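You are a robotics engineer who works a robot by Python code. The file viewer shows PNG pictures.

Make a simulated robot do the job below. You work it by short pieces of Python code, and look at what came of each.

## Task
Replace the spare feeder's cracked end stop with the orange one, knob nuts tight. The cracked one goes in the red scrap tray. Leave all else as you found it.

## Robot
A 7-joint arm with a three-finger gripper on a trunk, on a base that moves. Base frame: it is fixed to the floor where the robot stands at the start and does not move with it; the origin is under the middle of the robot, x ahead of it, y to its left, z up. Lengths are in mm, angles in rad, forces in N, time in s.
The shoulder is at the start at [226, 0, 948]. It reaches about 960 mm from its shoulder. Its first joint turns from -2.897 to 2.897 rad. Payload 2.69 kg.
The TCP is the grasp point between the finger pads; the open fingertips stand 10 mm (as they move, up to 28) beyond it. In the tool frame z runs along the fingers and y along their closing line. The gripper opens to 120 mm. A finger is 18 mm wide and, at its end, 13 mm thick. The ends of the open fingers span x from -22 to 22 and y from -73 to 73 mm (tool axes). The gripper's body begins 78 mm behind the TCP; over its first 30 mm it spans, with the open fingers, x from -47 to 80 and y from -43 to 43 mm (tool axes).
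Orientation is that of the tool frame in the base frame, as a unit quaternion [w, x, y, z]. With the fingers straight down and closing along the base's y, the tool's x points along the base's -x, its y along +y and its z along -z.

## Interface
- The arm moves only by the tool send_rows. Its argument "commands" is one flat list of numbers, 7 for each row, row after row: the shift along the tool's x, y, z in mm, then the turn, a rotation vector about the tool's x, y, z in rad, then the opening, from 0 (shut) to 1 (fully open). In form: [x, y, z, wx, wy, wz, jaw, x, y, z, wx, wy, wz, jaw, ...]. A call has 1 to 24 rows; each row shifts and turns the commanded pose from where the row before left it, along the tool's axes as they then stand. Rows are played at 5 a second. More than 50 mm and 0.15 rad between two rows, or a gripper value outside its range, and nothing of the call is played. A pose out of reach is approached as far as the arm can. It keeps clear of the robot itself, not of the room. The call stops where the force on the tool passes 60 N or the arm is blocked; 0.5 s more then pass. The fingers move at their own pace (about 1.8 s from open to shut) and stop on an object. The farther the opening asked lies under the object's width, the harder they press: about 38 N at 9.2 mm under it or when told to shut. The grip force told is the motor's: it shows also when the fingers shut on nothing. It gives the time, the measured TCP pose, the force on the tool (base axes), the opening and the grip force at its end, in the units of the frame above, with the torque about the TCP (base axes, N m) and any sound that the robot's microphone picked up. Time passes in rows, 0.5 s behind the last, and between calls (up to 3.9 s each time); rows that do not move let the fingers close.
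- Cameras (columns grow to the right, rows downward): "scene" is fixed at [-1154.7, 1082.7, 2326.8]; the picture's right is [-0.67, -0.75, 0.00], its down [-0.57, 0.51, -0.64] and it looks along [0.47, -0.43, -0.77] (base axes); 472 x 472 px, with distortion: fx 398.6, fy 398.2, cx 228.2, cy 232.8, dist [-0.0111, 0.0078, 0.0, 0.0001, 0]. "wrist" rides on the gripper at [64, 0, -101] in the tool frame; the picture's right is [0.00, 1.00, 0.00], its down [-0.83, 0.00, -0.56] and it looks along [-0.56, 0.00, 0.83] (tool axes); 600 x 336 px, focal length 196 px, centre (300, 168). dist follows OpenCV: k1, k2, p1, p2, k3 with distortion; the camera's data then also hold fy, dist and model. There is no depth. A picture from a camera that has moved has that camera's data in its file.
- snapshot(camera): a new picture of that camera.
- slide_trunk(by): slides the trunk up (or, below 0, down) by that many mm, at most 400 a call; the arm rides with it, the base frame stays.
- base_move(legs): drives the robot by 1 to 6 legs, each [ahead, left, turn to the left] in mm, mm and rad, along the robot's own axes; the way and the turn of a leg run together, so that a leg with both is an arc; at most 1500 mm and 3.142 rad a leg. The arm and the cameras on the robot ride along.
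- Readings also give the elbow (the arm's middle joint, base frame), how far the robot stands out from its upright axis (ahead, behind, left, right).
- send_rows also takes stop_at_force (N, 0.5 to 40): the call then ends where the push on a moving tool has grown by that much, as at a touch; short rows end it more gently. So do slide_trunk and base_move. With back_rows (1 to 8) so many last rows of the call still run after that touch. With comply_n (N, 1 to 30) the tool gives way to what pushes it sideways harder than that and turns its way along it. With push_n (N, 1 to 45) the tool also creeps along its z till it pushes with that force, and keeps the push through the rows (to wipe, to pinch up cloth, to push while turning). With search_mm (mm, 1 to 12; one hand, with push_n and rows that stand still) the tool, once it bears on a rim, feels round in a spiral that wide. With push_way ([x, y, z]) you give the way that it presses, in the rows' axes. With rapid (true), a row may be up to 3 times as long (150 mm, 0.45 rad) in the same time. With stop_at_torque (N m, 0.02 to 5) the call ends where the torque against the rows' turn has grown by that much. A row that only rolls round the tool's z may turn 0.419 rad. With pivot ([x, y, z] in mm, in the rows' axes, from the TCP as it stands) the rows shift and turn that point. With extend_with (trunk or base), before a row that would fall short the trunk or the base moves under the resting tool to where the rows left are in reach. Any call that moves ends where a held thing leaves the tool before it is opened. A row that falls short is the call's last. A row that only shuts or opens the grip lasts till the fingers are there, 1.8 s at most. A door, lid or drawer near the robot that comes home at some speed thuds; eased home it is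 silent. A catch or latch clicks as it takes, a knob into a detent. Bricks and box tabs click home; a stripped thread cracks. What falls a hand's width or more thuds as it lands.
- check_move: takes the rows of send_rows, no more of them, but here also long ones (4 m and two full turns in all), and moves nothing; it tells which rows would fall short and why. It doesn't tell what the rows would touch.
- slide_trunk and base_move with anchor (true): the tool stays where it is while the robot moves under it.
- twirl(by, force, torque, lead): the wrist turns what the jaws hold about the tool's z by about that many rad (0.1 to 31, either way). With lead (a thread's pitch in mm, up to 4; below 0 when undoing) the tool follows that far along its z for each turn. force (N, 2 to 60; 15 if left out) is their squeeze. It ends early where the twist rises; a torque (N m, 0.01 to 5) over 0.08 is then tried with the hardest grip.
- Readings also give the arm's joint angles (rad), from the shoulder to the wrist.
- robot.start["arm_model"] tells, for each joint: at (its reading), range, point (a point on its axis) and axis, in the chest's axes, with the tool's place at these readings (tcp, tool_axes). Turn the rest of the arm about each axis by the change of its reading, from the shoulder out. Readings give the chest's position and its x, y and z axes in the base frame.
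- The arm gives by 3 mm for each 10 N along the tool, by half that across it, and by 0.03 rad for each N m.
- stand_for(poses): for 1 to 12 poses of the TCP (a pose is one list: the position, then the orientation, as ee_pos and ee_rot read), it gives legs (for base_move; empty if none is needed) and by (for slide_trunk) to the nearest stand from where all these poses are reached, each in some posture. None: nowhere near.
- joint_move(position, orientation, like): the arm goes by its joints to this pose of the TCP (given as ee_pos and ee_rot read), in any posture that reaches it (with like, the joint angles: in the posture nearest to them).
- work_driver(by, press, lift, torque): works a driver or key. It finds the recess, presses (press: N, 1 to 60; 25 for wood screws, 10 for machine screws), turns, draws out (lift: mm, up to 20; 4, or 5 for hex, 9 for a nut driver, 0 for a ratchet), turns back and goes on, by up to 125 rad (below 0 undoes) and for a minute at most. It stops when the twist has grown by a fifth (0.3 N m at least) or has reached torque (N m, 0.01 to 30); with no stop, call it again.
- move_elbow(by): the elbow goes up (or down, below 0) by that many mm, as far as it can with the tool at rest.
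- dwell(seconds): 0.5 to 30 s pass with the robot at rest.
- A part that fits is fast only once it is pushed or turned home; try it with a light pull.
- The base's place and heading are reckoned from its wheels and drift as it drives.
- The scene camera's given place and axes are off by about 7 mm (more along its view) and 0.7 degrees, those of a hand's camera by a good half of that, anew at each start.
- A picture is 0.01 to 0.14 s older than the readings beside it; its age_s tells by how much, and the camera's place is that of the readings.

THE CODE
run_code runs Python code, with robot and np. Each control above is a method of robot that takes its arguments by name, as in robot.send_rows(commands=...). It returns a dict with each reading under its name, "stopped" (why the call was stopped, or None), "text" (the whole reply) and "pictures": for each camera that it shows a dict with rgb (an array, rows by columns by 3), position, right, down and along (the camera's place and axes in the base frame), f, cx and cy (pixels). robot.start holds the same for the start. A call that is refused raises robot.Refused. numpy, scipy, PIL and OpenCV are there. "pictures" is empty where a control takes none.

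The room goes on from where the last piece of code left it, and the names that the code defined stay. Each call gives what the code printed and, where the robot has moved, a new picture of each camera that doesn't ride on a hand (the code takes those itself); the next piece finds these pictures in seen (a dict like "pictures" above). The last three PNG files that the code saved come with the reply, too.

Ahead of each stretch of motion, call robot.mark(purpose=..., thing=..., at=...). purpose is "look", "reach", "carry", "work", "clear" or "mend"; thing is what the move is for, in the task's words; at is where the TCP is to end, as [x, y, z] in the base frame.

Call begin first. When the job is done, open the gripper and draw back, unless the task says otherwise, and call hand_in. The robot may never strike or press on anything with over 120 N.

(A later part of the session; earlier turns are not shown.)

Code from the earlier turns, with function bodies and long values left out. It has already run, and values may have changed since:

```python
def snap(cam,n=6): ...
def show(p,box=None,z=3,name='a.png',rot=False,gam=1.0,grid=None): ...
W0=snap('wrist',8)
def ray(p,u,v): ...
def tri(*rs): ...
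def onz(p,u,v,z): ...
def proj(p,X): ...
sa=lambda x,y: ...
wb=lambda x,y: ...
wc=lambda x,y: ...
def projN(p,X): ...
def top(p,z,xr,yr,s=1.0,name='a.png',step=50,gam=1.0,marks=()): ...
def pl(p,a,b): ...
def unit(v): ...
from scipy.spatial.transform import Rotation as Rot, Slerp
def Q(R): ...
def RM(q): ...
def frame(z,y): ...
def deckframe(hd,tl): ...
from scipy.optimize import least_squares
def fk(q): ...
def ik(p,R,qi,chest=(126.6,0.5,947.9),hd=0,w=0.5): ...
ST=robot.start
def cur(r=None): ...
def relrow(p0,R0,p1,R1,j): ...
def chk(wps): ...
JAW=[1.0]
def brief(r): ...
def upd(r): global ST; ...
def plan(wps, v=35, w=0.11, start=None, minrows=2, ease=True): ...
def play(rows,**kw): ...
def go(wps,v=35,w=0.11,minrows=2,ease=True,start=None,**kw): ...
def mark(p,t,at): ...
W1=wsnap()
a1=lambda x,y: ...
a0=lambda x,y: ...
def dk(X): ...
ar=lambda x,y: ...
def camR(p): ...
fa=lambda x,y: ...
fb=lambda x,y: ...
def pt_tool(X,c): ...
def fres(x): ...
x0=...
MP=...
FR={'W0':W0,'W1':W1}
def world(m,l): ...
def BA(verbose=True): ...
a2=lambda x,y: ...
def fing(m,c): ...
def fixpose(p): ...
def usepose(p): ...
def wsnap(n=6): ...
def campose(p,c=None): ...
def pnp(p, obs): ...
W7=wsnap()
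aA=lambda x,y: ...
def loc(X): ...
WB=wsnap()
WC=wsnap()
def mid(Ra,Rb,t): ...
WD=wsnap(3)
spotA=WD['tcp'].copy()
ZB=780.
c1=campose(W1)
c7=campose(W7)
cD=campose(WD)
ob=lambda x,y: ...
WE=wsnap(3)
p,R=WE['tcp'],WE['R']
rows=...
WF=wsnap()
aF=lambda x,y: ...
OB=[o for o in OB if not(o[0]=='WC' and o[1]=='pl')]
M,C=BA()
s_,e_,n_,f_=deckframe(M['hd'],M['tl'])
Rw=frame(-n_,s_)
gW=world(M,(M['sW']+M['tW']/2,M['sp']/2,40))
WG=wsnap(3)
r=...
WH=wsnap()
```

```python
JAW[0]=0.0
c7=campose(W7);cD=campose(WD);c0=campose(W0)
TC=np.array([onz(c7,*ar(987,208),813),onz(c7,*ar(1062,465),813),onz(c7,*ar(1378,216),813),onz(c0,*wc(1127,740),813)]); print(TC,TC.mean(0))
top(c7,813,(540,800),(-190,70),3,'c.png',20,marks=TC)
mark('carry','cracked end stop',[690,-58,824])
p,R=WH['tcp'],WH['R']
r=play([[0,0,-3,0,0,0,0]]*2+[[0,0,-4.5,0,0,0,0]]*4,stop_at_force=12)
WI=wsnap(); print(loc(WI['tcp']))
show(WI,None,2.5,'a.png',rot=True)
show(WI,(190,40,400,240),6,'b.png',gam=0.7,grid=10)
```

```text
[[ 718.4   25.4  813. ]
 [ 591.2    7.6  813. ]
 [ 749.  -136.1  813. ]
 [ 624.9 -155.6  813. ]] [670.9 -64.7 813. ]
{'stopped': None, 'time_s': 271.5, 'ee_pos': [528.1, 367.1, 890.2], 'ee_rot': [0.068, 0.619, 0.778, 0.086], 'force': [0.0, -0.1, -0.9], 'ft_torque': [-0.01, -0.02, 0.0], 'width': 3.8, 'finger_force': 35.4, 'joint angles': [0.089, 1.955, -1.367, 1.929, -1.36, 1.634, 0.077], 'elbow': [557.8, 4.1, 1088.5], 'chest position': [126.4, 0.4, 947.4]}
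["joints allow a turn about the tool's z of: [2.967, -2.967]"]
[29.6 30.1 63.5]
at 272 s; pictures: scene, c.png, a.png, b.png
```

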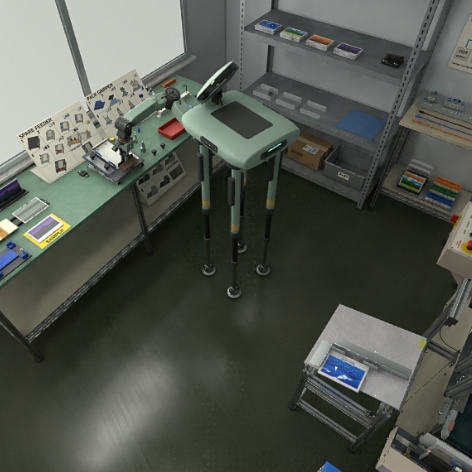

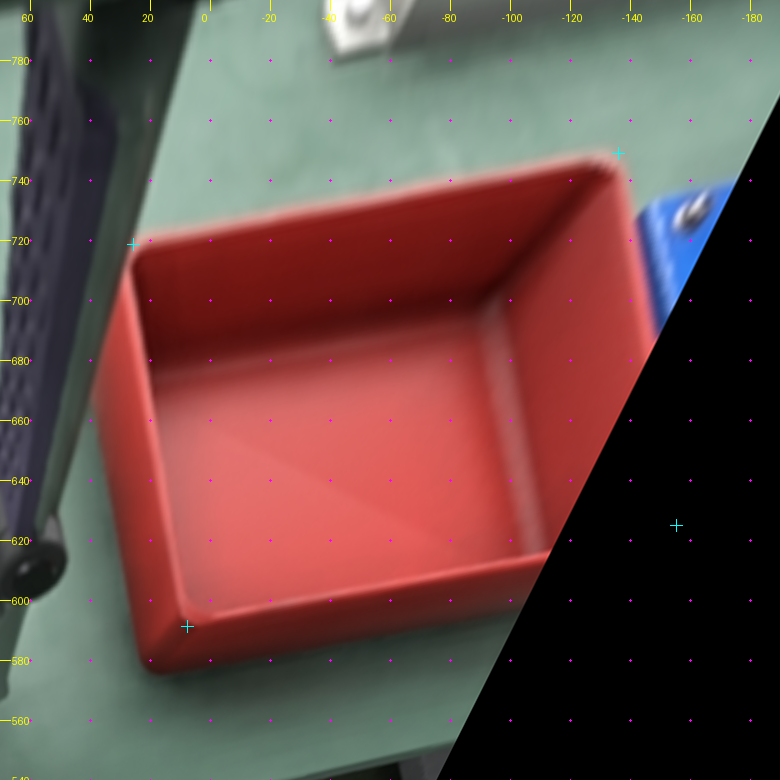

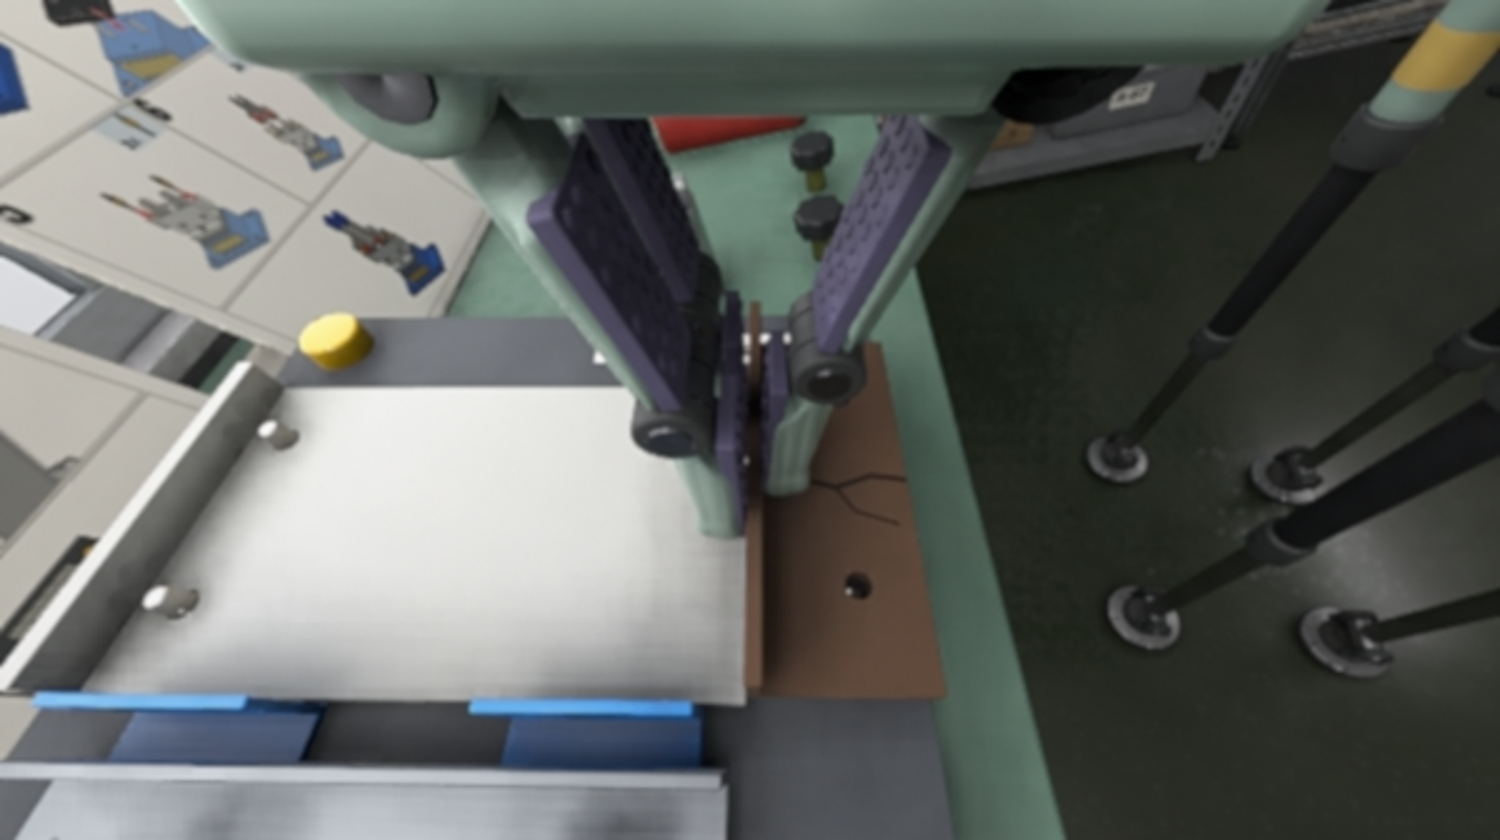

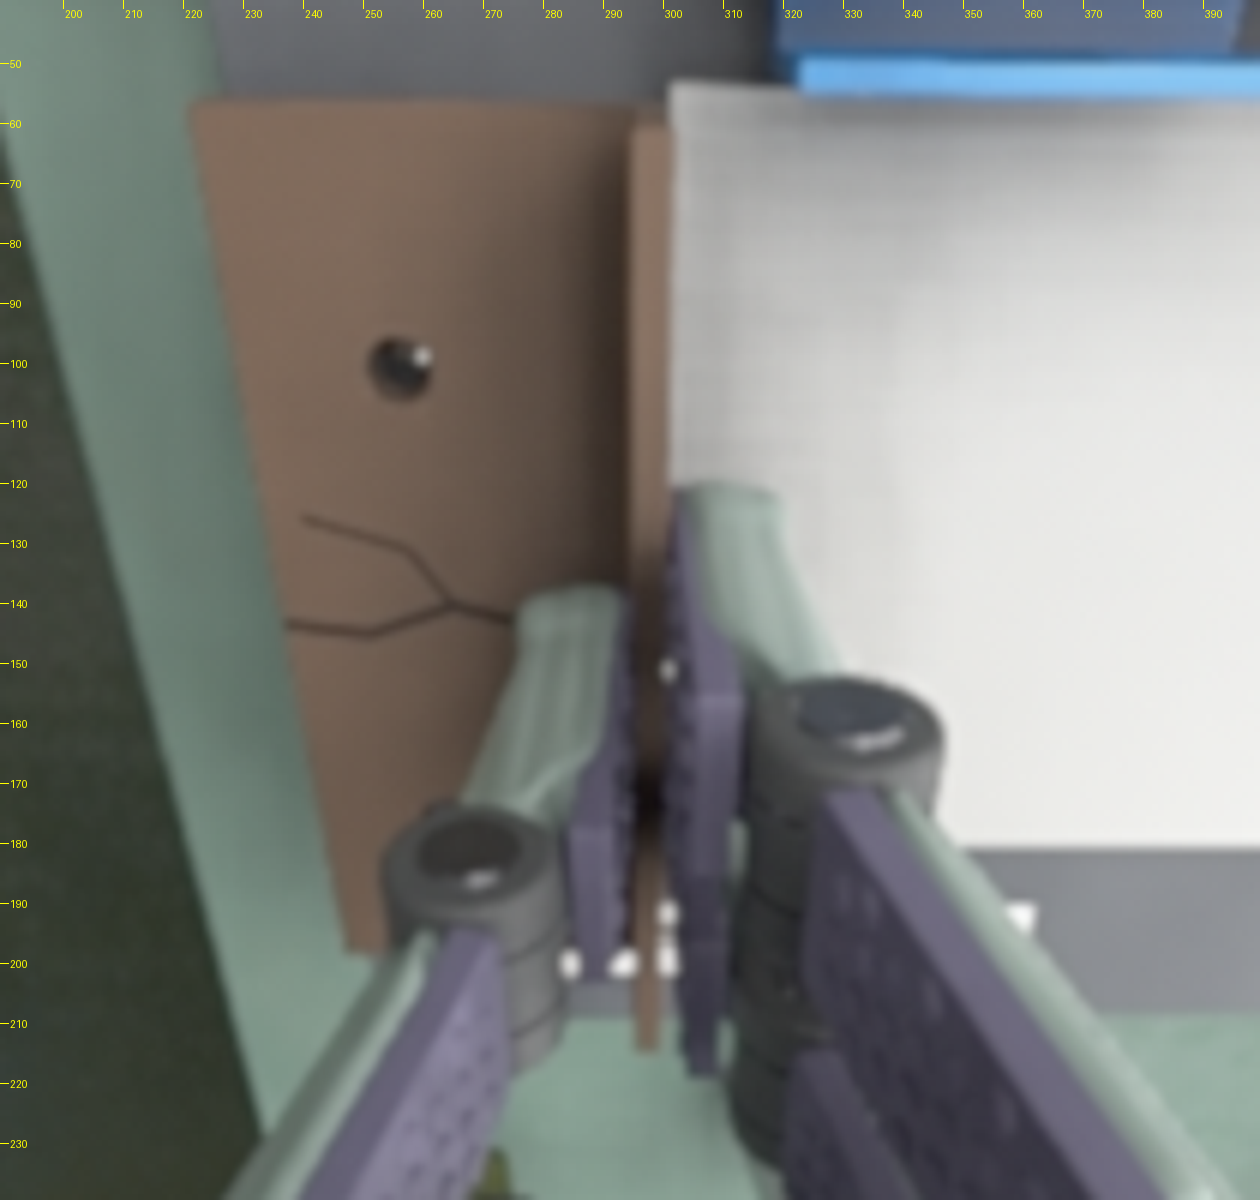

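```python
_,et,_,ft=deckframe(10.5,0)
Rt_=frame([0,0,-1],ft)
dropP=np.array([671,-65,824.])+22*ft
p,R=WI['tcp'],WI['R']
mark('carry','cracked end stop',dropP)
rows=plan([(p+[-3,-12,30],R,None),(np.array([545,280,938.]),mid(R,Rt_,.4),None),(np.array([590,150,938.]),Rt_,None),(dropP+[-18,40,92],Rt_,None),(dropP+[-2,5,66],Rt_,None),(dropP+[0,0,45],Rt_,None),(dropP+[0,0,8],Rt_,None)],v=38,start=(p,R))
print(len(rows), robot.check_move(commands=sum(rows,[]))['text'])
r=play(rows)
WJ=wsnap(3); print(WJ['tcp'])
show(WJ,None,2.5,'a.png',rot=True)
```

```text
16 every row is in reach
{'stopped': None, 'time_s': 275.2, 'ee_pos': [689.1, -61.9, 832.0], 'ee_rot': [0.0, 0.641, 0.767, -0.001], 'force': [-1.0, 0.4, -1.2], 'ft_torque': [-0.01, -0.01, 0.01], 'width': 3.8, 'finger_force': 35.9, 'joint angles': [1.094, 1.765, -1.4, 1.874, -1.333, 1.674, -0.941], 'elbow': [417.2, -295.1, 1021.3], 'chest position': [125.0, -0.1, 946.4]}
["joints allow a turn about the tool's z of: [4.014, -2.094]"]
[688.4 -62.8 831.7]
at 275 s; pictures: scene, a.png
```

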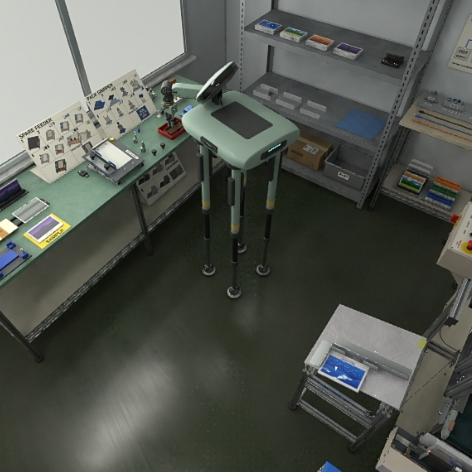

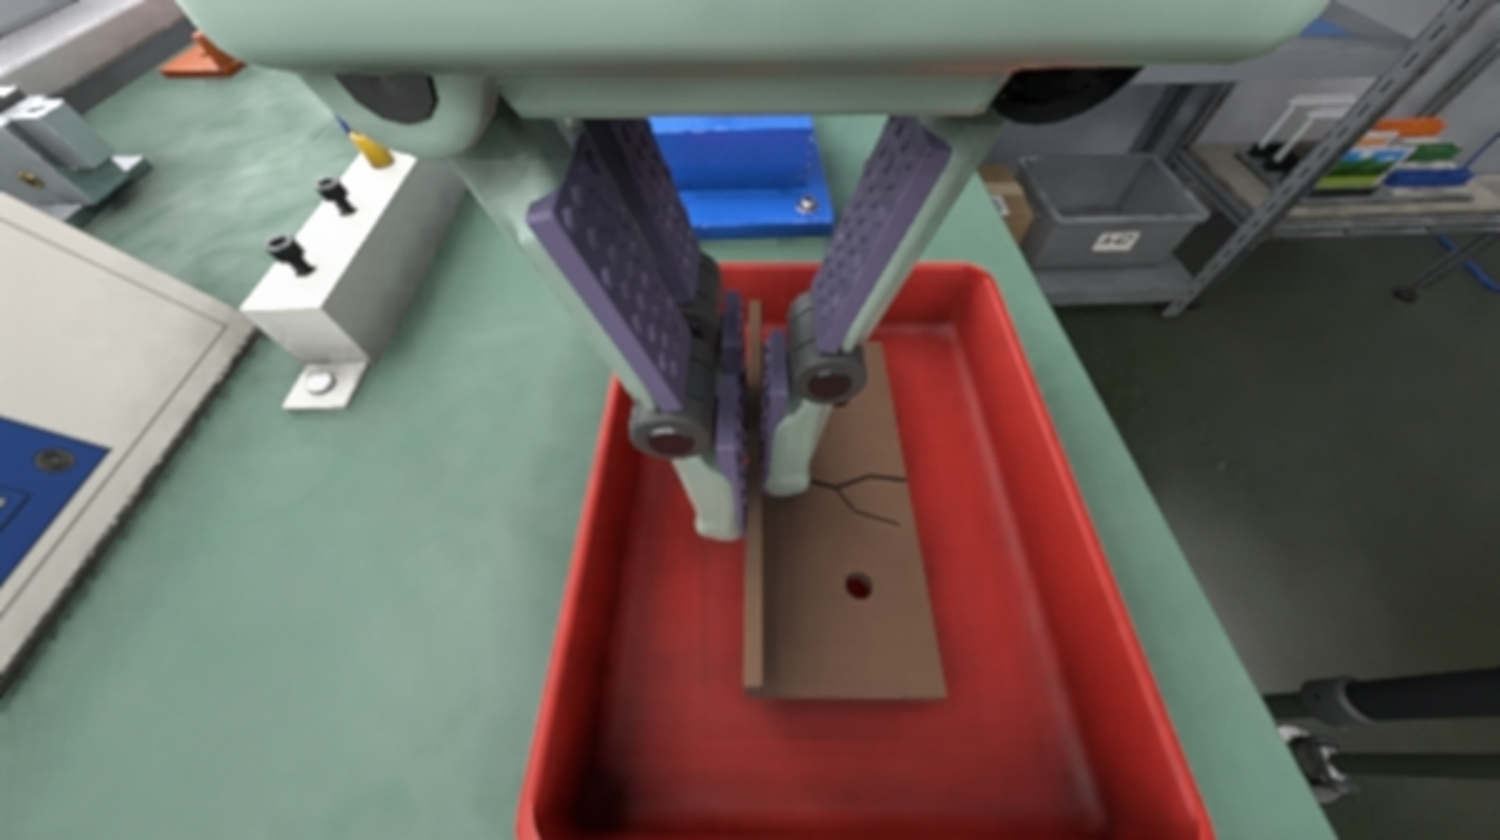

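```python
r=play([[0,0,1.5,0,0,0,0.0]]*10,stop_at_force=2.5)
if r['stopped']:
    mark('clear','cracked end stop',[688,-62,950])
    play([[0,0,0,0,0,0,26/120]])
WK=wsnap(); print(WK['tcp'])
show(WK,None,2.5,'a.png',rot=True)
show(WJ,(480,256,600,336),11,'b.png',rot=True)
S2=snap('scene',6); show(S2,(140,0,310,200),6,'c.png',gam=.7,grid=10)
```

```text
{'stopped': "stopped in row 8: the force on the tool changed by as much as was asked; the commanded pose now lies on the row's line, as far along as the tool got", 'time_s': 277.4, 'ee_pos': [689.8, -62.2, 823.5], 'ee_rot': [0.0, 0.641, 0.767, 0.0], 'force': [-0.2, 0.0, 1.7], 'ft_torque': [0.06, -0.02, -0.01], 'width': 3.8, 'finger_force': 36.2, 'joint angles': [1.094, 1.754, -1.414, 1.881, -1.347, 1.663, -0.939], 'elbow': [418.7, -298.3, 1018.8], 'chest position': [125.0, -0.1, 946.3]}
["joints allow a turn about the tool's z of: [4.014, -2.094]", "stopped in row 8: the force on the tool changed by as much as was asked; the commanded pose now lies on the row's line, as far along as the tool got"]
{'stopped': None, 'time_s': 278.1, 'ee_pos': [689.7, -63.6, 823.7], 'ee_rot': [0.0, 0.641, 0.767, 0.0], 'force': [-0.8, 0.1, 0.0], 'ft_torque': [0.01, -0.03, 0.02], 'width': 25.7, 'finger_force': 0.1, 'joint angles': [1.098, 1.754, -1.412, 1.883, -1.347, 1.663, -0.939], 'elbow': [415.0, -299.0, 1015.6], 'chest position': [125.0, -0.1, 946.4]}
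['mean force: [-0.05, -0.02, 0.11]', "joints allow a turn about the tool's z of: [4.014, -2.094]"]
[688.7 -61.7 822.3]
at 278 s; pictures: scene, a.png, b.png, c.png
```

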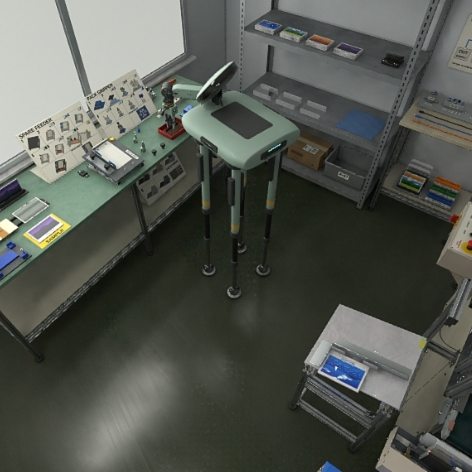

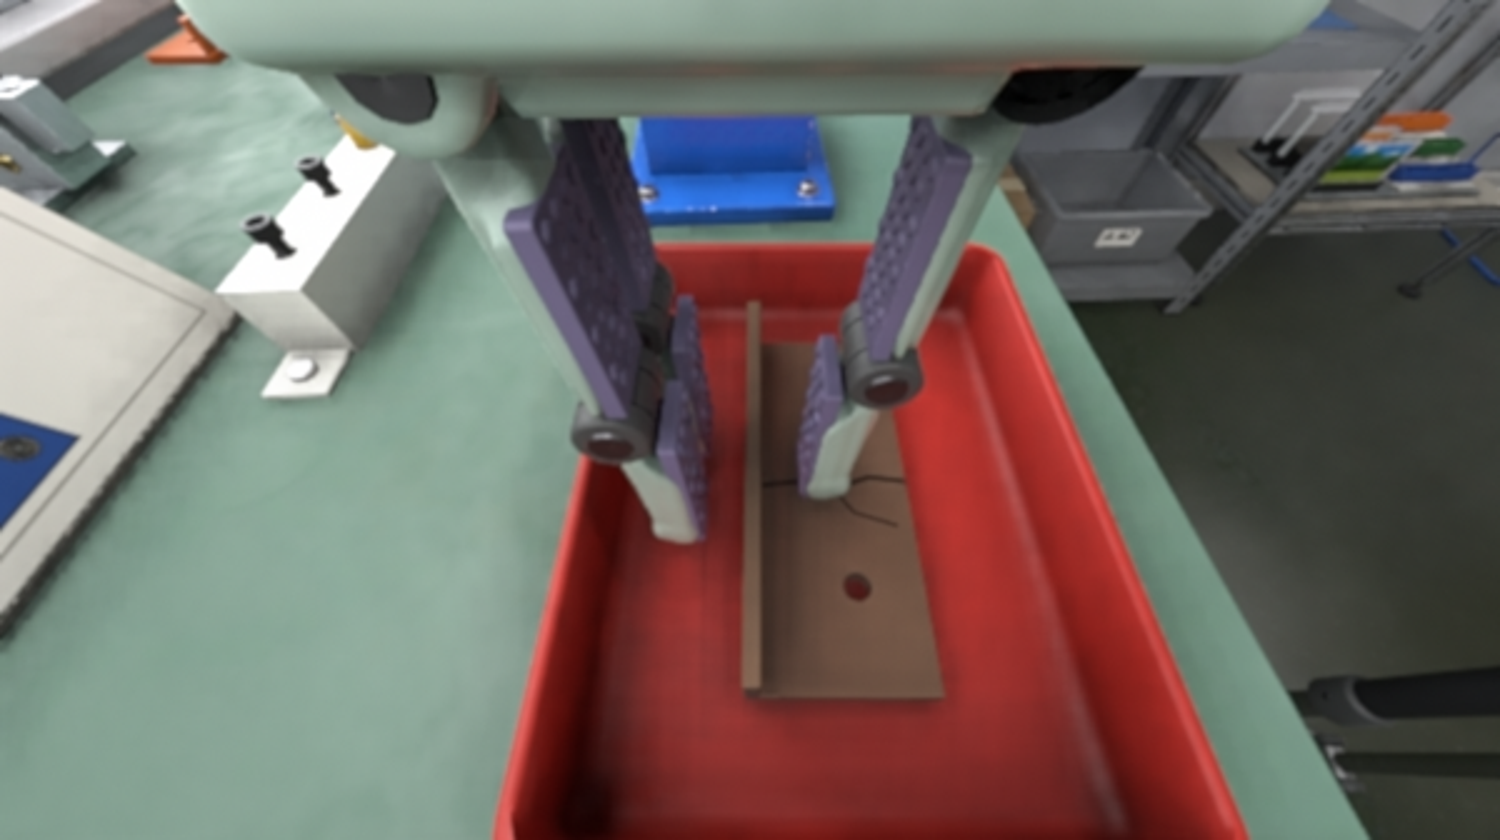

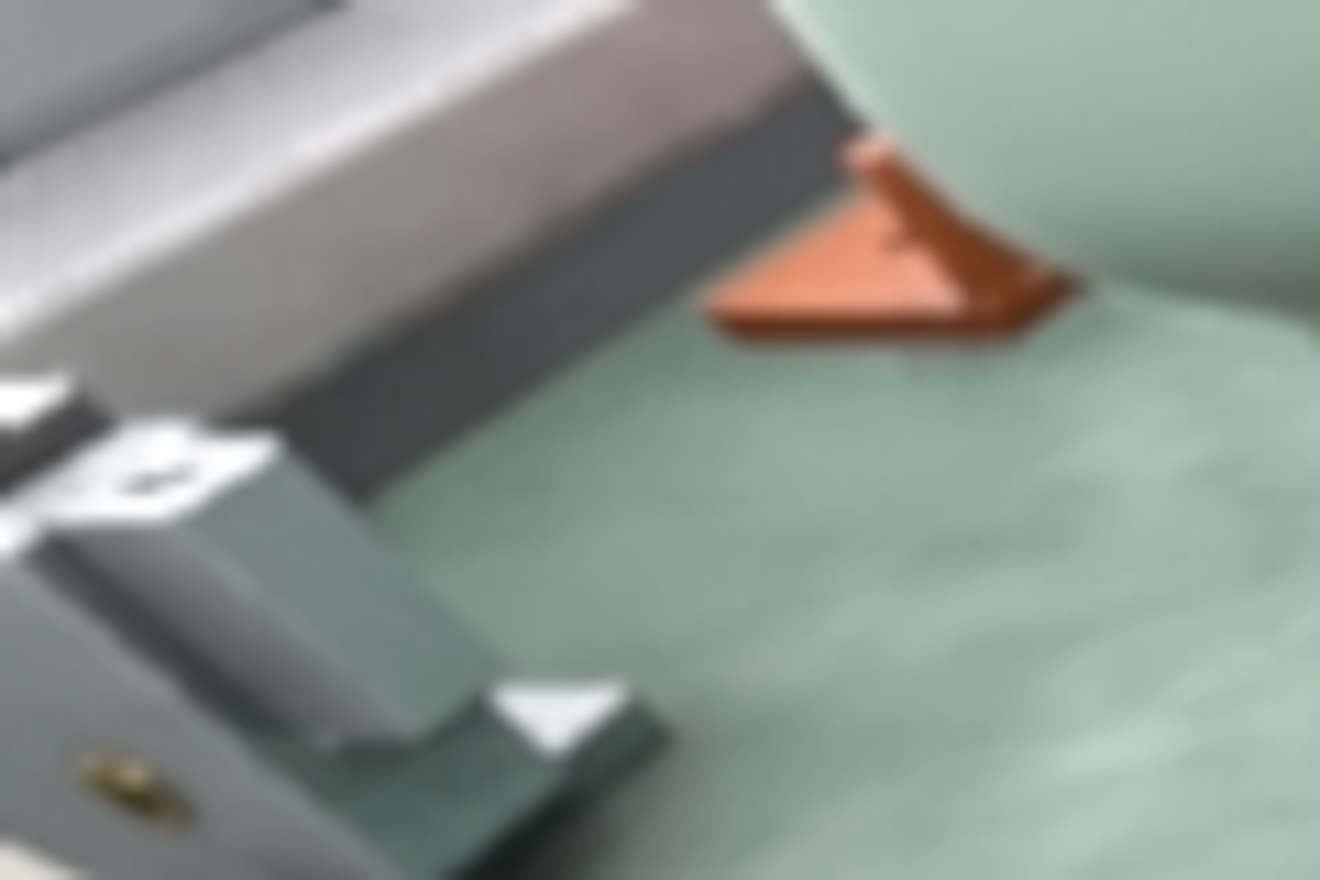

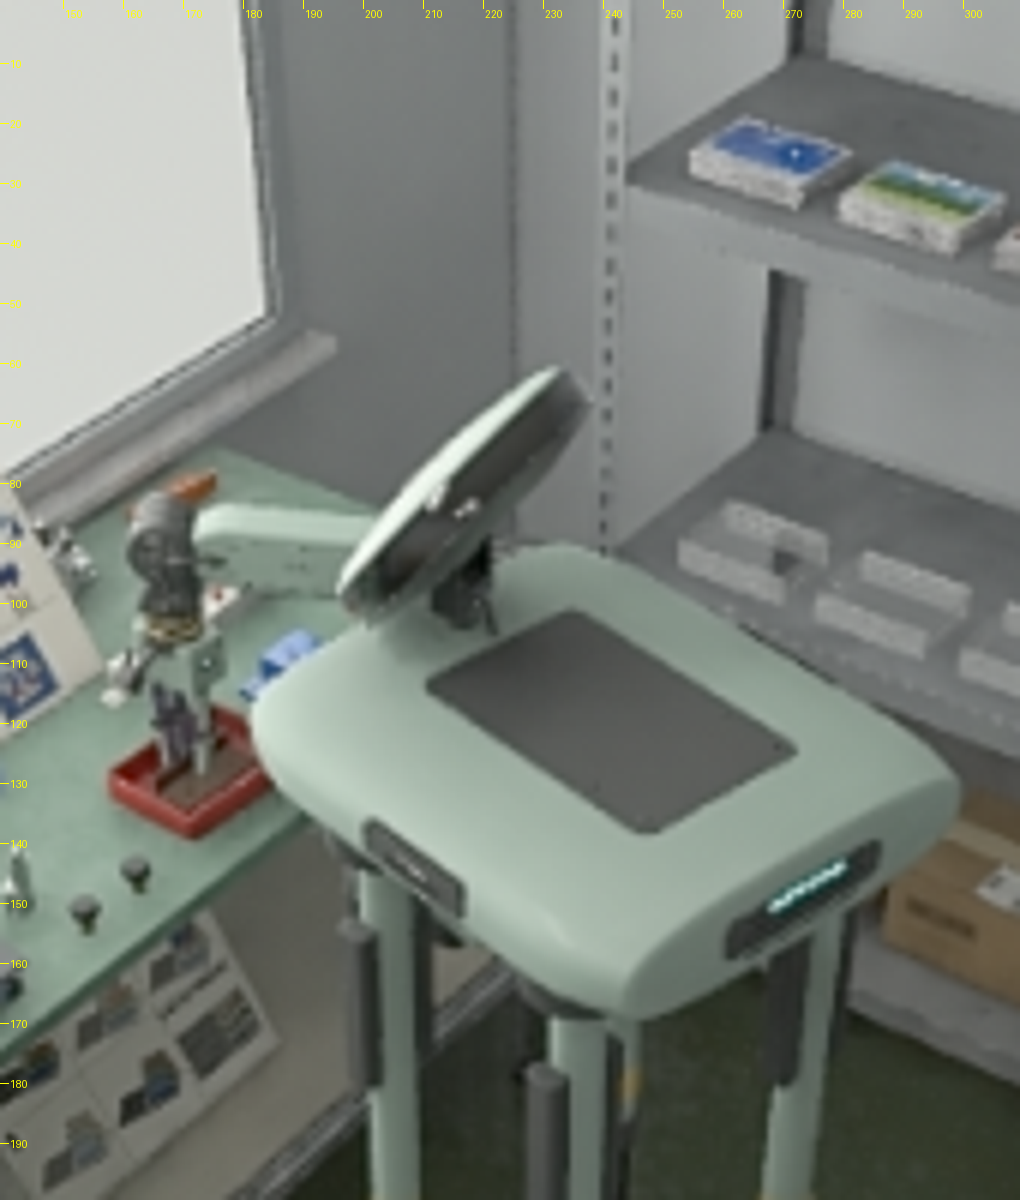

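```python
cJ=campose(WJ); jb=lambda x,y:(600-x/11,336-y/11)
ab=lambda X:np.array([X@f_,X@e_,X[2]])
for nme,u1,uj in [('wall bottom L',(800,545),(1015,338)),('flange top back L',(640,457),(695,305)),('wall top L',(872,440),(870,150))]:
    X,er=tri(ray(c1,*ob(*u1)),ray(cJ,*jb(*uj))); print(nme,X,er,ab(X))
def line_az(pairs):
    A=[];b=[]
    for p,uv in pairs:
        o,d=ray(p,*uv); o=ab(o);d=ab(d); nn=np.array([d[2],-d[0]]); nn/=np.linalg.norm(nn); A.append(nn); b.append(nn@o[[0,2]])
    return np.linalg.lstsq(np.array(A),np.array(b),rcond=None)[0]
print('sill top front',line_az([(c1,ob(700,320)),(cJ,jb(300,180))]),'sill bottom',line_az([(c1,ob(700,385)),(cJ,jb(500,270))]),'bench back',line_az([(c1,ob(560,432)),(cJ,jb(520,410))]))
X,er=tri(ray(c1,*ob(480,905)),ray(cJ,*ar(322,310))); print('rack top',X,er)
kb=onz(c0,*wc(1222,288),X[2]); o,d=ray(c0,*wc(1315,178)); t=np.linalg.norm((kb-o)[:2])/np.linalg.norm(d[:2]); print('key',kb,o+d*t)
print('bench edge',[ab(onz(cJ,*ar(*v),780)) for v in [(1330,838),(1050,300)]])
q=np.array(ST['joint angles'])
Ro=frame([0,0,-1],-f_)
for base in [(270,-300),(285,-350)]:
    ch=np.array([125+base[0],base[1],947.]); qq=q.copy(); qq[6]+=3.1
    for P_ in [np.array([700+base[0],-95+base[1],960]),[1135,-387,900],[1148,-387,820]]:
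        qq,er,pts=ik(P_,Ro,qq,chest=ch); print(base,P_,qq.round(2).tolist(),round(er,1),pts[3])
```

```text
wall bottom L [1140.3 -334.2  775.9] [2.3, 2.3] [1035.3 -583.1  775.9]
flange top back L [1192.7 -327.4  778.7] [0.9, 0.9] [1088.  -588.3  778.7]
wall top L [1194.6 -374.6  786.2] [1.6, 1.6] [1079.2 -634.8  786.2]
sill top front [1185.7  781.2] sill bottom [1214.2  750.9] bench back [1264.4  715.8]
rack top [851.8 -92.7 812.1] [2.4, 2.4]
key [ 935.5 -375.6  812.1] [ 937.9 -373.5  867.3]
bench edge [array([ 524.5, -125.8,  780. ]), array([ 520.6, -309.2,  780. ])]
(270, -300) [ 970 -395  960] [1.08, 1.91, -1.23, 1.63, -1.19, 1.86, 2.01] 0.0 [ 681.9 -580.2 1079. ]
(270, -300) [1135, -387, 900] [0.63, 1.84, -1.47, 0.95, -1.41, 1.81, 1.7] 0.0 [ 795.9 -475.1 1045.2]
(270, -300) [1148, -387, 820] [0.63, 1.73, -1.52, 0.99, -1.47, 1.7, 1.71] 0.0 [ 802.4 -481.5 1005.5]
(285, -350) [ 985 -445  960] [1.08, 1.91, -1.23, 1.63, -1.19, 1.86, 2.01] 0.0 [ 696.9 -630.2 1079. ]
(285, -350) [1135, -387, 900] [0.62, 1.84, -1.45, 1.08, -1.38, 1.8, 1.84] 0.0 [ 811.6 -522.9 1047. ]
(285, -350) [1148, -387, 820] [0.62, 1.73, -1.51, 1.12, -1.45, 1.69, 1.85] 0.0 [ 818.7 -528.7 1007.4]
at 278 s; pictures: none, as the robot has not moved
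```

```python
p,R=WK['tcp'],WK['R']
def roll(R,a): return R@Rot.from_rotvec([0,0,a]).as_matrix()
Rv_f=frame([0,0,-1],f_)
mark('clear','cracked end stop',[700,-95,960])
rows=plan([(p+[0,0,32],R,None),(p+[3,-8,75],roll(Rv_f,0.35),None),(np.array([700,-95,960.]),roll(Rv_f,1.45),None)],v=30,w=0.14,start=(p,R))
print(len(rows), robot.check_move(commands=sum(rows,[]))['text'])
r=play(rows)
WL=wsnap(3); show(WL,None,2,'b.png',rot=True)
mark('reach','orange end stop',[970,-395,960])
r=robot.base_move(legs=[[270,-300,0]]); upd(r); print(r['robot x, y, heading'])
WM=wsnap(); print(WM['tcp'])
show(WM,None,2.5,'a.png',rot=True)
```

```text
13 every row is in reach
{'stopped': None, 'time_s': 281.1, 'ee_pos': [700.7, -93.9, 960.3], 'ee_rot': [-0.002, 0.986, 0.168, 0.0], 'force': [0.1, -1.4, -0.1], 'ft_torque': [0.0, -0.04, -0.02], 'width': 25.7, 'finger_force': 0.1, 'joint angles': [1.119, 2.026, -1.33, 1.634, -1.091, 1.758, 0.281], 'elbow': [394.0, -271.6, 1112.6], 'chest position': [124.9, -0.1, 946.7]}
["joints allow a turn about the tool's z of: [2.793, -3.316]"]
{'stopped': None, 'time_s': 284.1, 'ee_pos': [973.6, -395.1, 961.1], 'ee_rot': [-0.001, 0.985, 0.171, 0.0], 'force': [-0.4, 0.4, 0.2], 'ft_torque': [-0.06, -0.04, 0.0], 'width': 25.7, 'finger_force': 0.0, 'joint angles': [1.119, 2.026, -1.328, 1.634, -1.091, 1.758, 0.279], 'elbow': [671.0, -574.2, 1117.0], 'chest position': [398.4, -303.1, 947.4]}
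[273.7, -302.4, 0.008]
[ 974.6 -393.9  960.5]
at 284 s; pictures: scene, b.png, a.png
```

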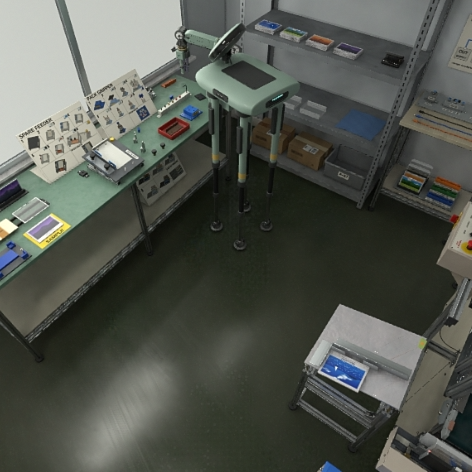

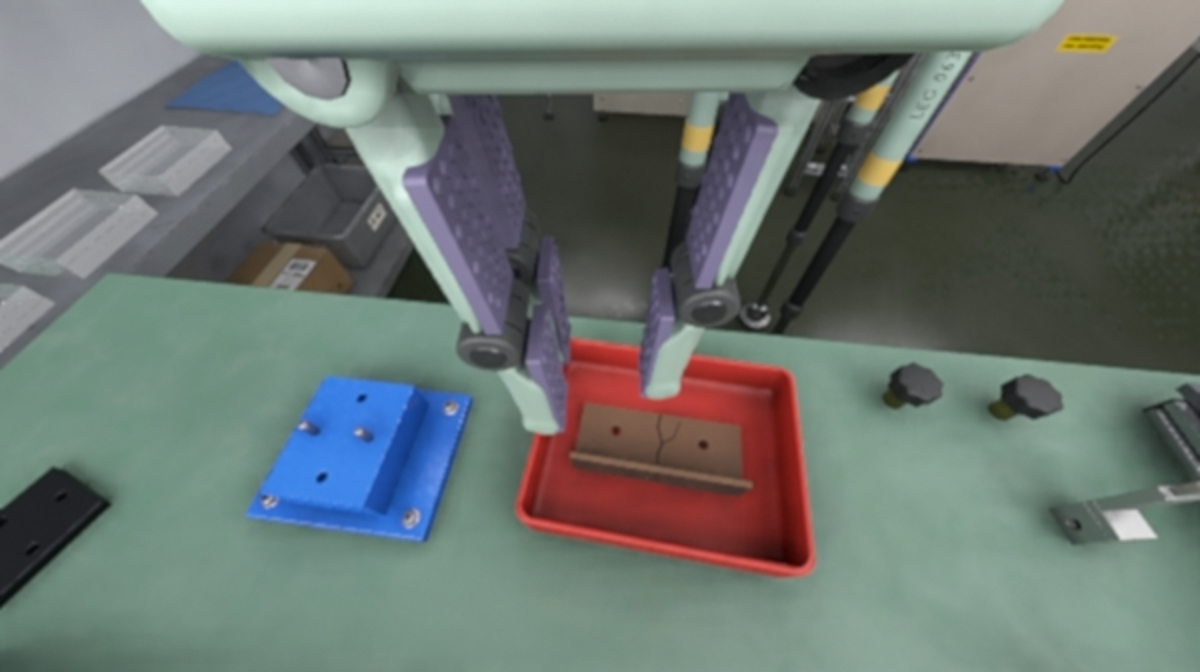

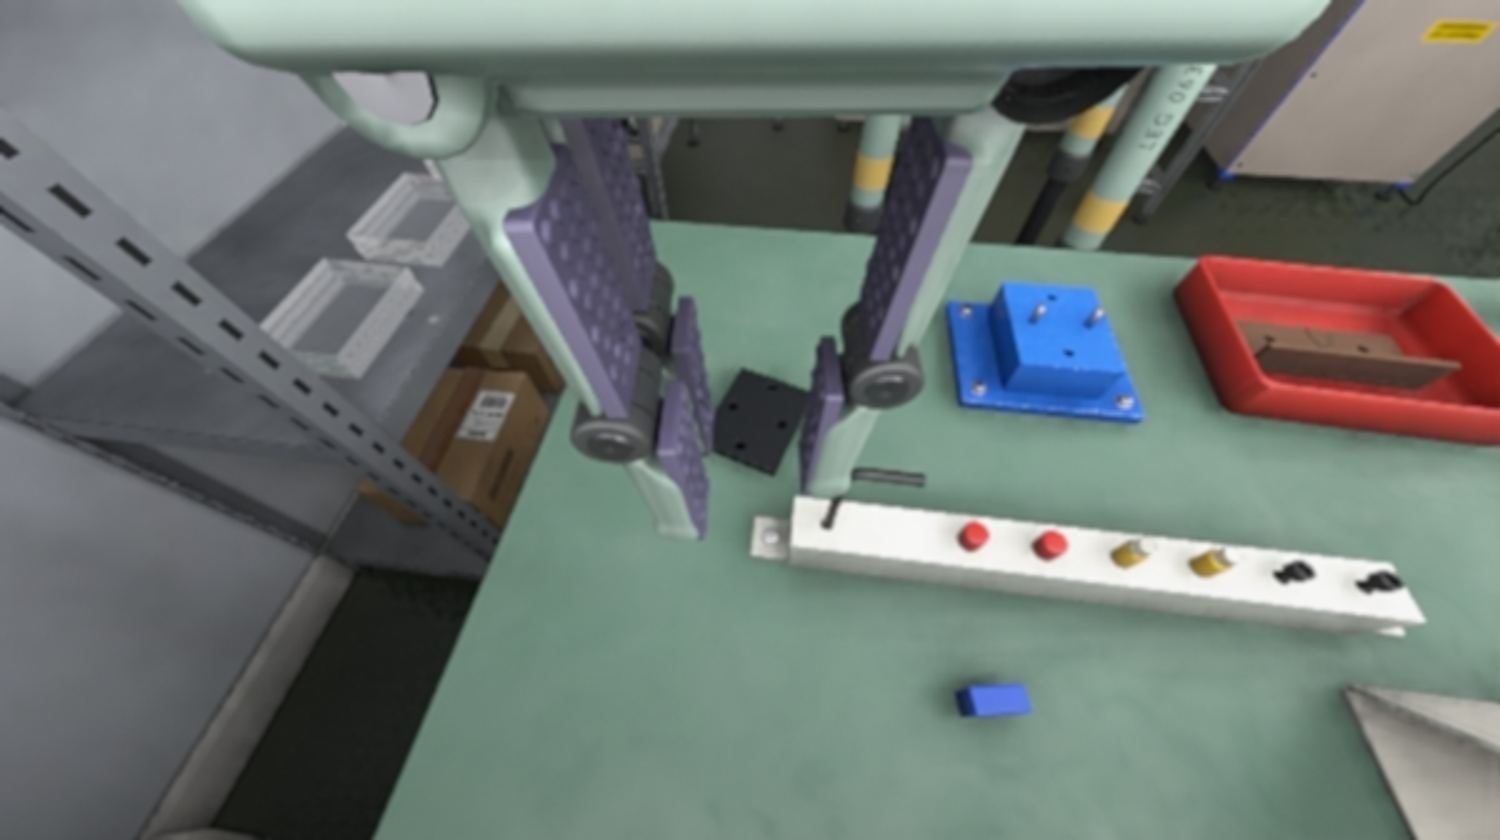

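```python
p,R=WM['tcp'],WM['R']
Ro=frame([0,0,-1],-f_)
tgt=np.array([1125,-393,890.])
mark('reach','orange end stop',[1148,-388,820])
rows=plan([(np.array([1050,-396,945.]),mid(R,Ro,.7),None),(tgt,Ro,None)],v=30,w=0.14,start=(p,R))
print(len(rows), robot.check_move(commands=sum(rows,[]))['text'])
r=play(rows)
WN=wsnap(); print(WN['tcp'])
show(WN,None,2.5,'a.png',rot=True)
show(WN,(170,30,380,210),6,'b.png',gam=0.8,grid=10)
```

```text
14 every row is in reach
{'stopped': None, 'time_s': 287.3, 'ee_pos': [1125.7, -395.3, 889.5], 'ee_rot': [0.002, 0.78, -0.625, -0.003], 'force': [0.0, -0.3, -0.8], 'ft_torque': [-0.02, 0.0, 0.02], 'width': 25.7, 'finger_force': 0.1, 'joint angles': [0.696, 1.944, -1.667, 1.051, -1.197, 1.681, 1.712], 'elbow': [782.2, -489.9, 1075.2], 'chest position': [399.9, -303.6, 948.3]}
["joints allow a turn about the tool's z of: [1.396, -4.712]"]
[1124.3 -395.5  890.1]
at 287 s; pictures: scene, a.png, b.png
```

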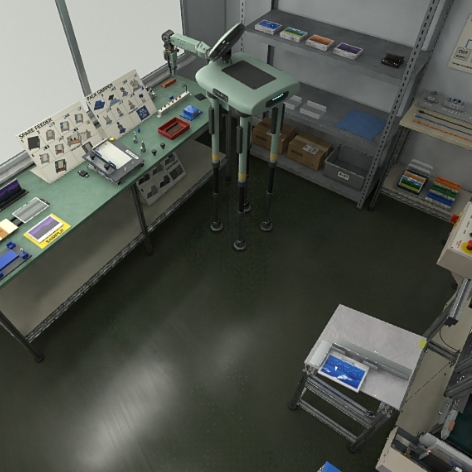

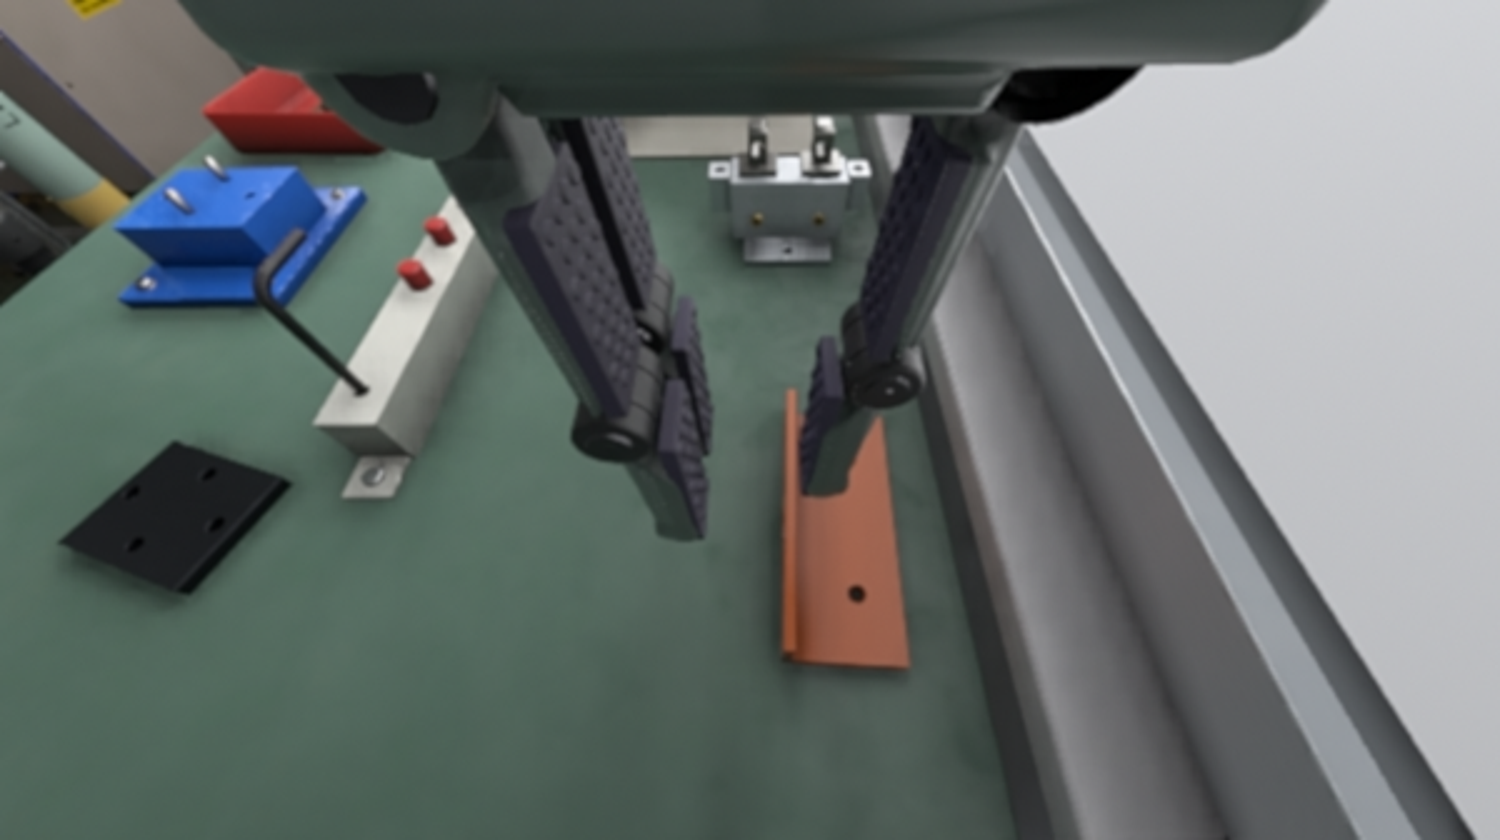

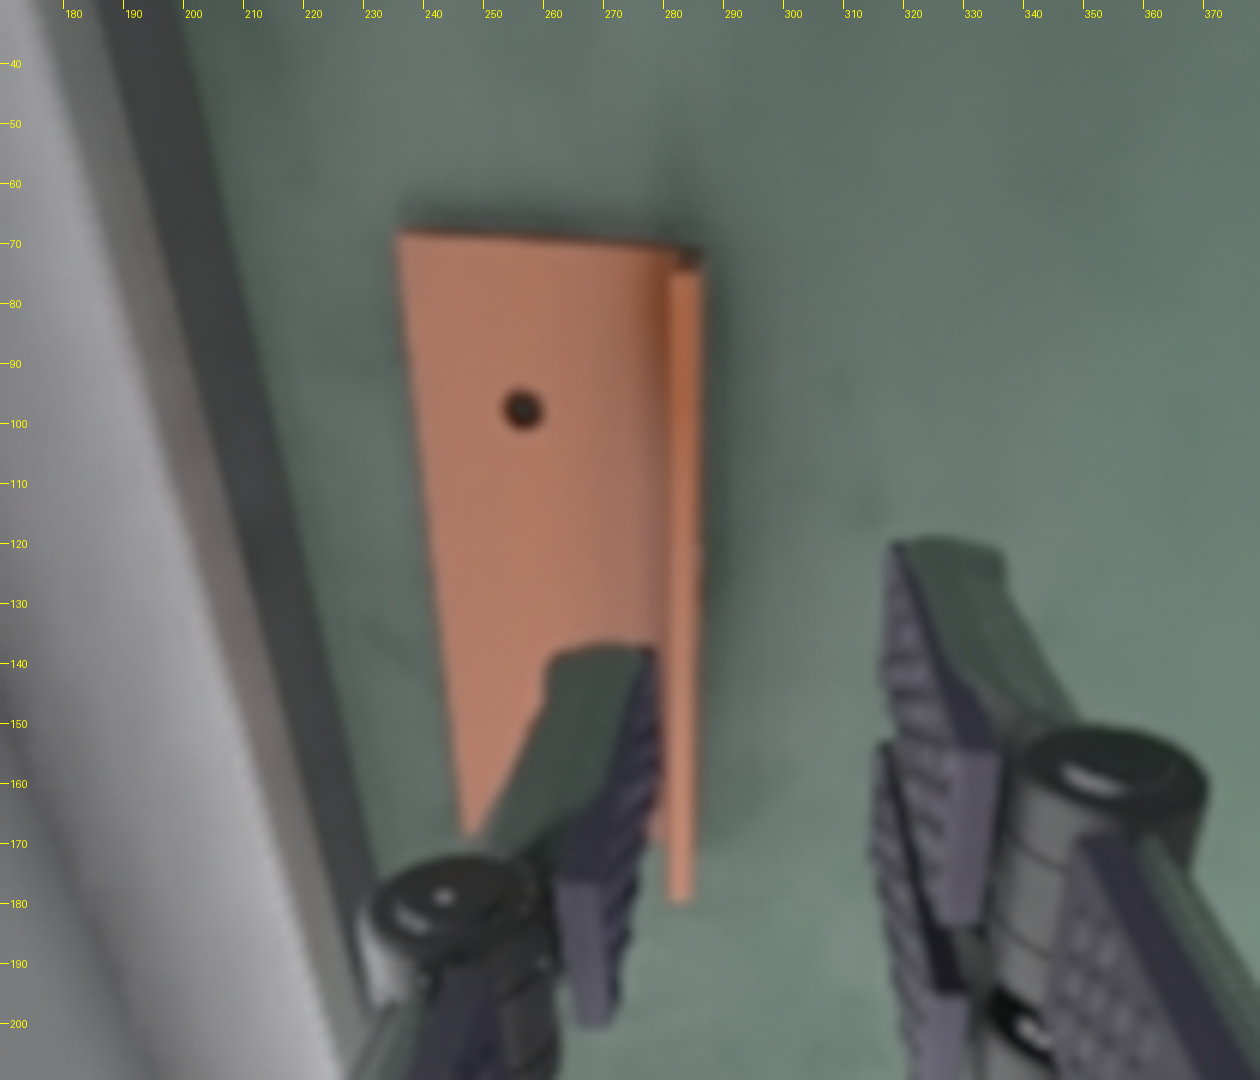

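```python
MP['hA']=lambda m:(0,m['sp'],m['tf']); MP['hB']=lambda m:(0,0,m['tf'])
aN=lambda x,y:(170+x/6,30+y/6)
def fitstop(views,x,zprior=None):
    def res(x):
        Rz=Rot.from_euler('z',x[3]).as_matrix(); r=[]
        for p,obs in views:
            for k,uv in obs: r+=list(pt_tool(p['R'].T@(x[:3]+Rz@np.array(MP[k](M))-p['tcp']),C)-uv)
        if zprior: r.append((x[2]-zprior)/3)
        return np.array(r)
    r=least_squares(res,x); print(r.x[:3],np.degrees(r.x[3]),r.fun); return r.x
oN=[(k,aN(*v)) for k,v in [('flL',(397,233)),('hA',(523,410)),('wLf',(668,272)),('wLb',(699,273)),('wRf',(668,904)),('wRb',(693,904)),('flR',(461,838))]]
xo=fitstop([(WN,oN)],np.array([1170,-350,780,np.radians(193)]))
Rz=Rot.from_euler('z',xo[3]).as_matrix()
gO=xo[:3]+Rz@np.array([M['sW']+M['tW']/2,M['sp']/2,40]); Ro=frame([0,0,-1],Rz[:,0]); print(gO,WN['R'].T@(gO-WN['tcp']),np.degrees(Rot.from_matrix(WN['R'].T@Ro).as_rotvec()))
cN=campose(WN)
print('bench back',ab(onz(cN,*aN(182,0),780)),ab(onz(cN,*aN(378,870),780)),ab(gO))
print('sill top front',line_az([(c1,ob(700,320)),(cN,aN(180,520))]),'sill bottom',line_az([(c1,ob(700,385)),(cN,aN(230,520))]))
print('frame',line_az([(c1,ob(700,105)),(cN,ar(1130,450))]))
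```

```text
[1156.7 -340.3  780.4] 190.1773751530316 [-0.4 -0.   0.1  0.2  1.  -0.1 -0.7 -0.   0.6  0.1 -1.1  0.2  0.6 -0.3]
[1134.6 -375.9  820.4] [-16.9 -14.9  69.6] [ 0.4 -0.   2.7]
bench back [1090.4 -711.7  780. ] [1091.1 -555.5  780. ] [1020.4 -622.5  820.4]
sill top front [1095.7  813.1] sill bottom [1096.   795.9]
frame [1121.2  858.4]
at 287 s; pictures: none, as the robot has not moved
```

```python
mark('reach','orange end stop',gO)
p,R=WN['tcp'],WN['R']
rows=plan([(gO+[0,0,32],Ro,24),(gO+[0,0,14],Ro,20),(gO,Ro,18)],v=16,start=(p,R))
print(len(rows), robot.check_move(commands=sum(rows,[]))['text'])
r=play(rows)
WO=wsnap(); print(WO['tcp'],WO['R'].T@(gO-WO['tcp']))
show(WO,(190,40,400,240),6,'b.png',gam=0.7,grid=10)
```

```text
7 every row is in reach
{'stopped': None, 'time_s': 289.1, 'ee_pos': [1134.2, -374.5, 820.4], 'ee_rot': [-0.002, 0.768, -0.641, 0.002], 'force': [0.8, 0.4, 0.6], 'ft_torque': [0.0, -0.02, 0.02], 'width': 18.8, 'finger_force': 0.1, 'joint angles': [0.682, 1.862, -1.719, 1.122, -1.244, 1.562, 1.817], 'elbow': [794.5, -493.7, 1047.6], 'chest position': [399.7, -303.7, 948.3]}
["joints allow a turn about the tool's z of: [1.222, -4.712]"]
[1133.7 -375.6  821.2] [ 0.5 -0.8  0.8]
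at 289 s; pictures: scene, b.png
```

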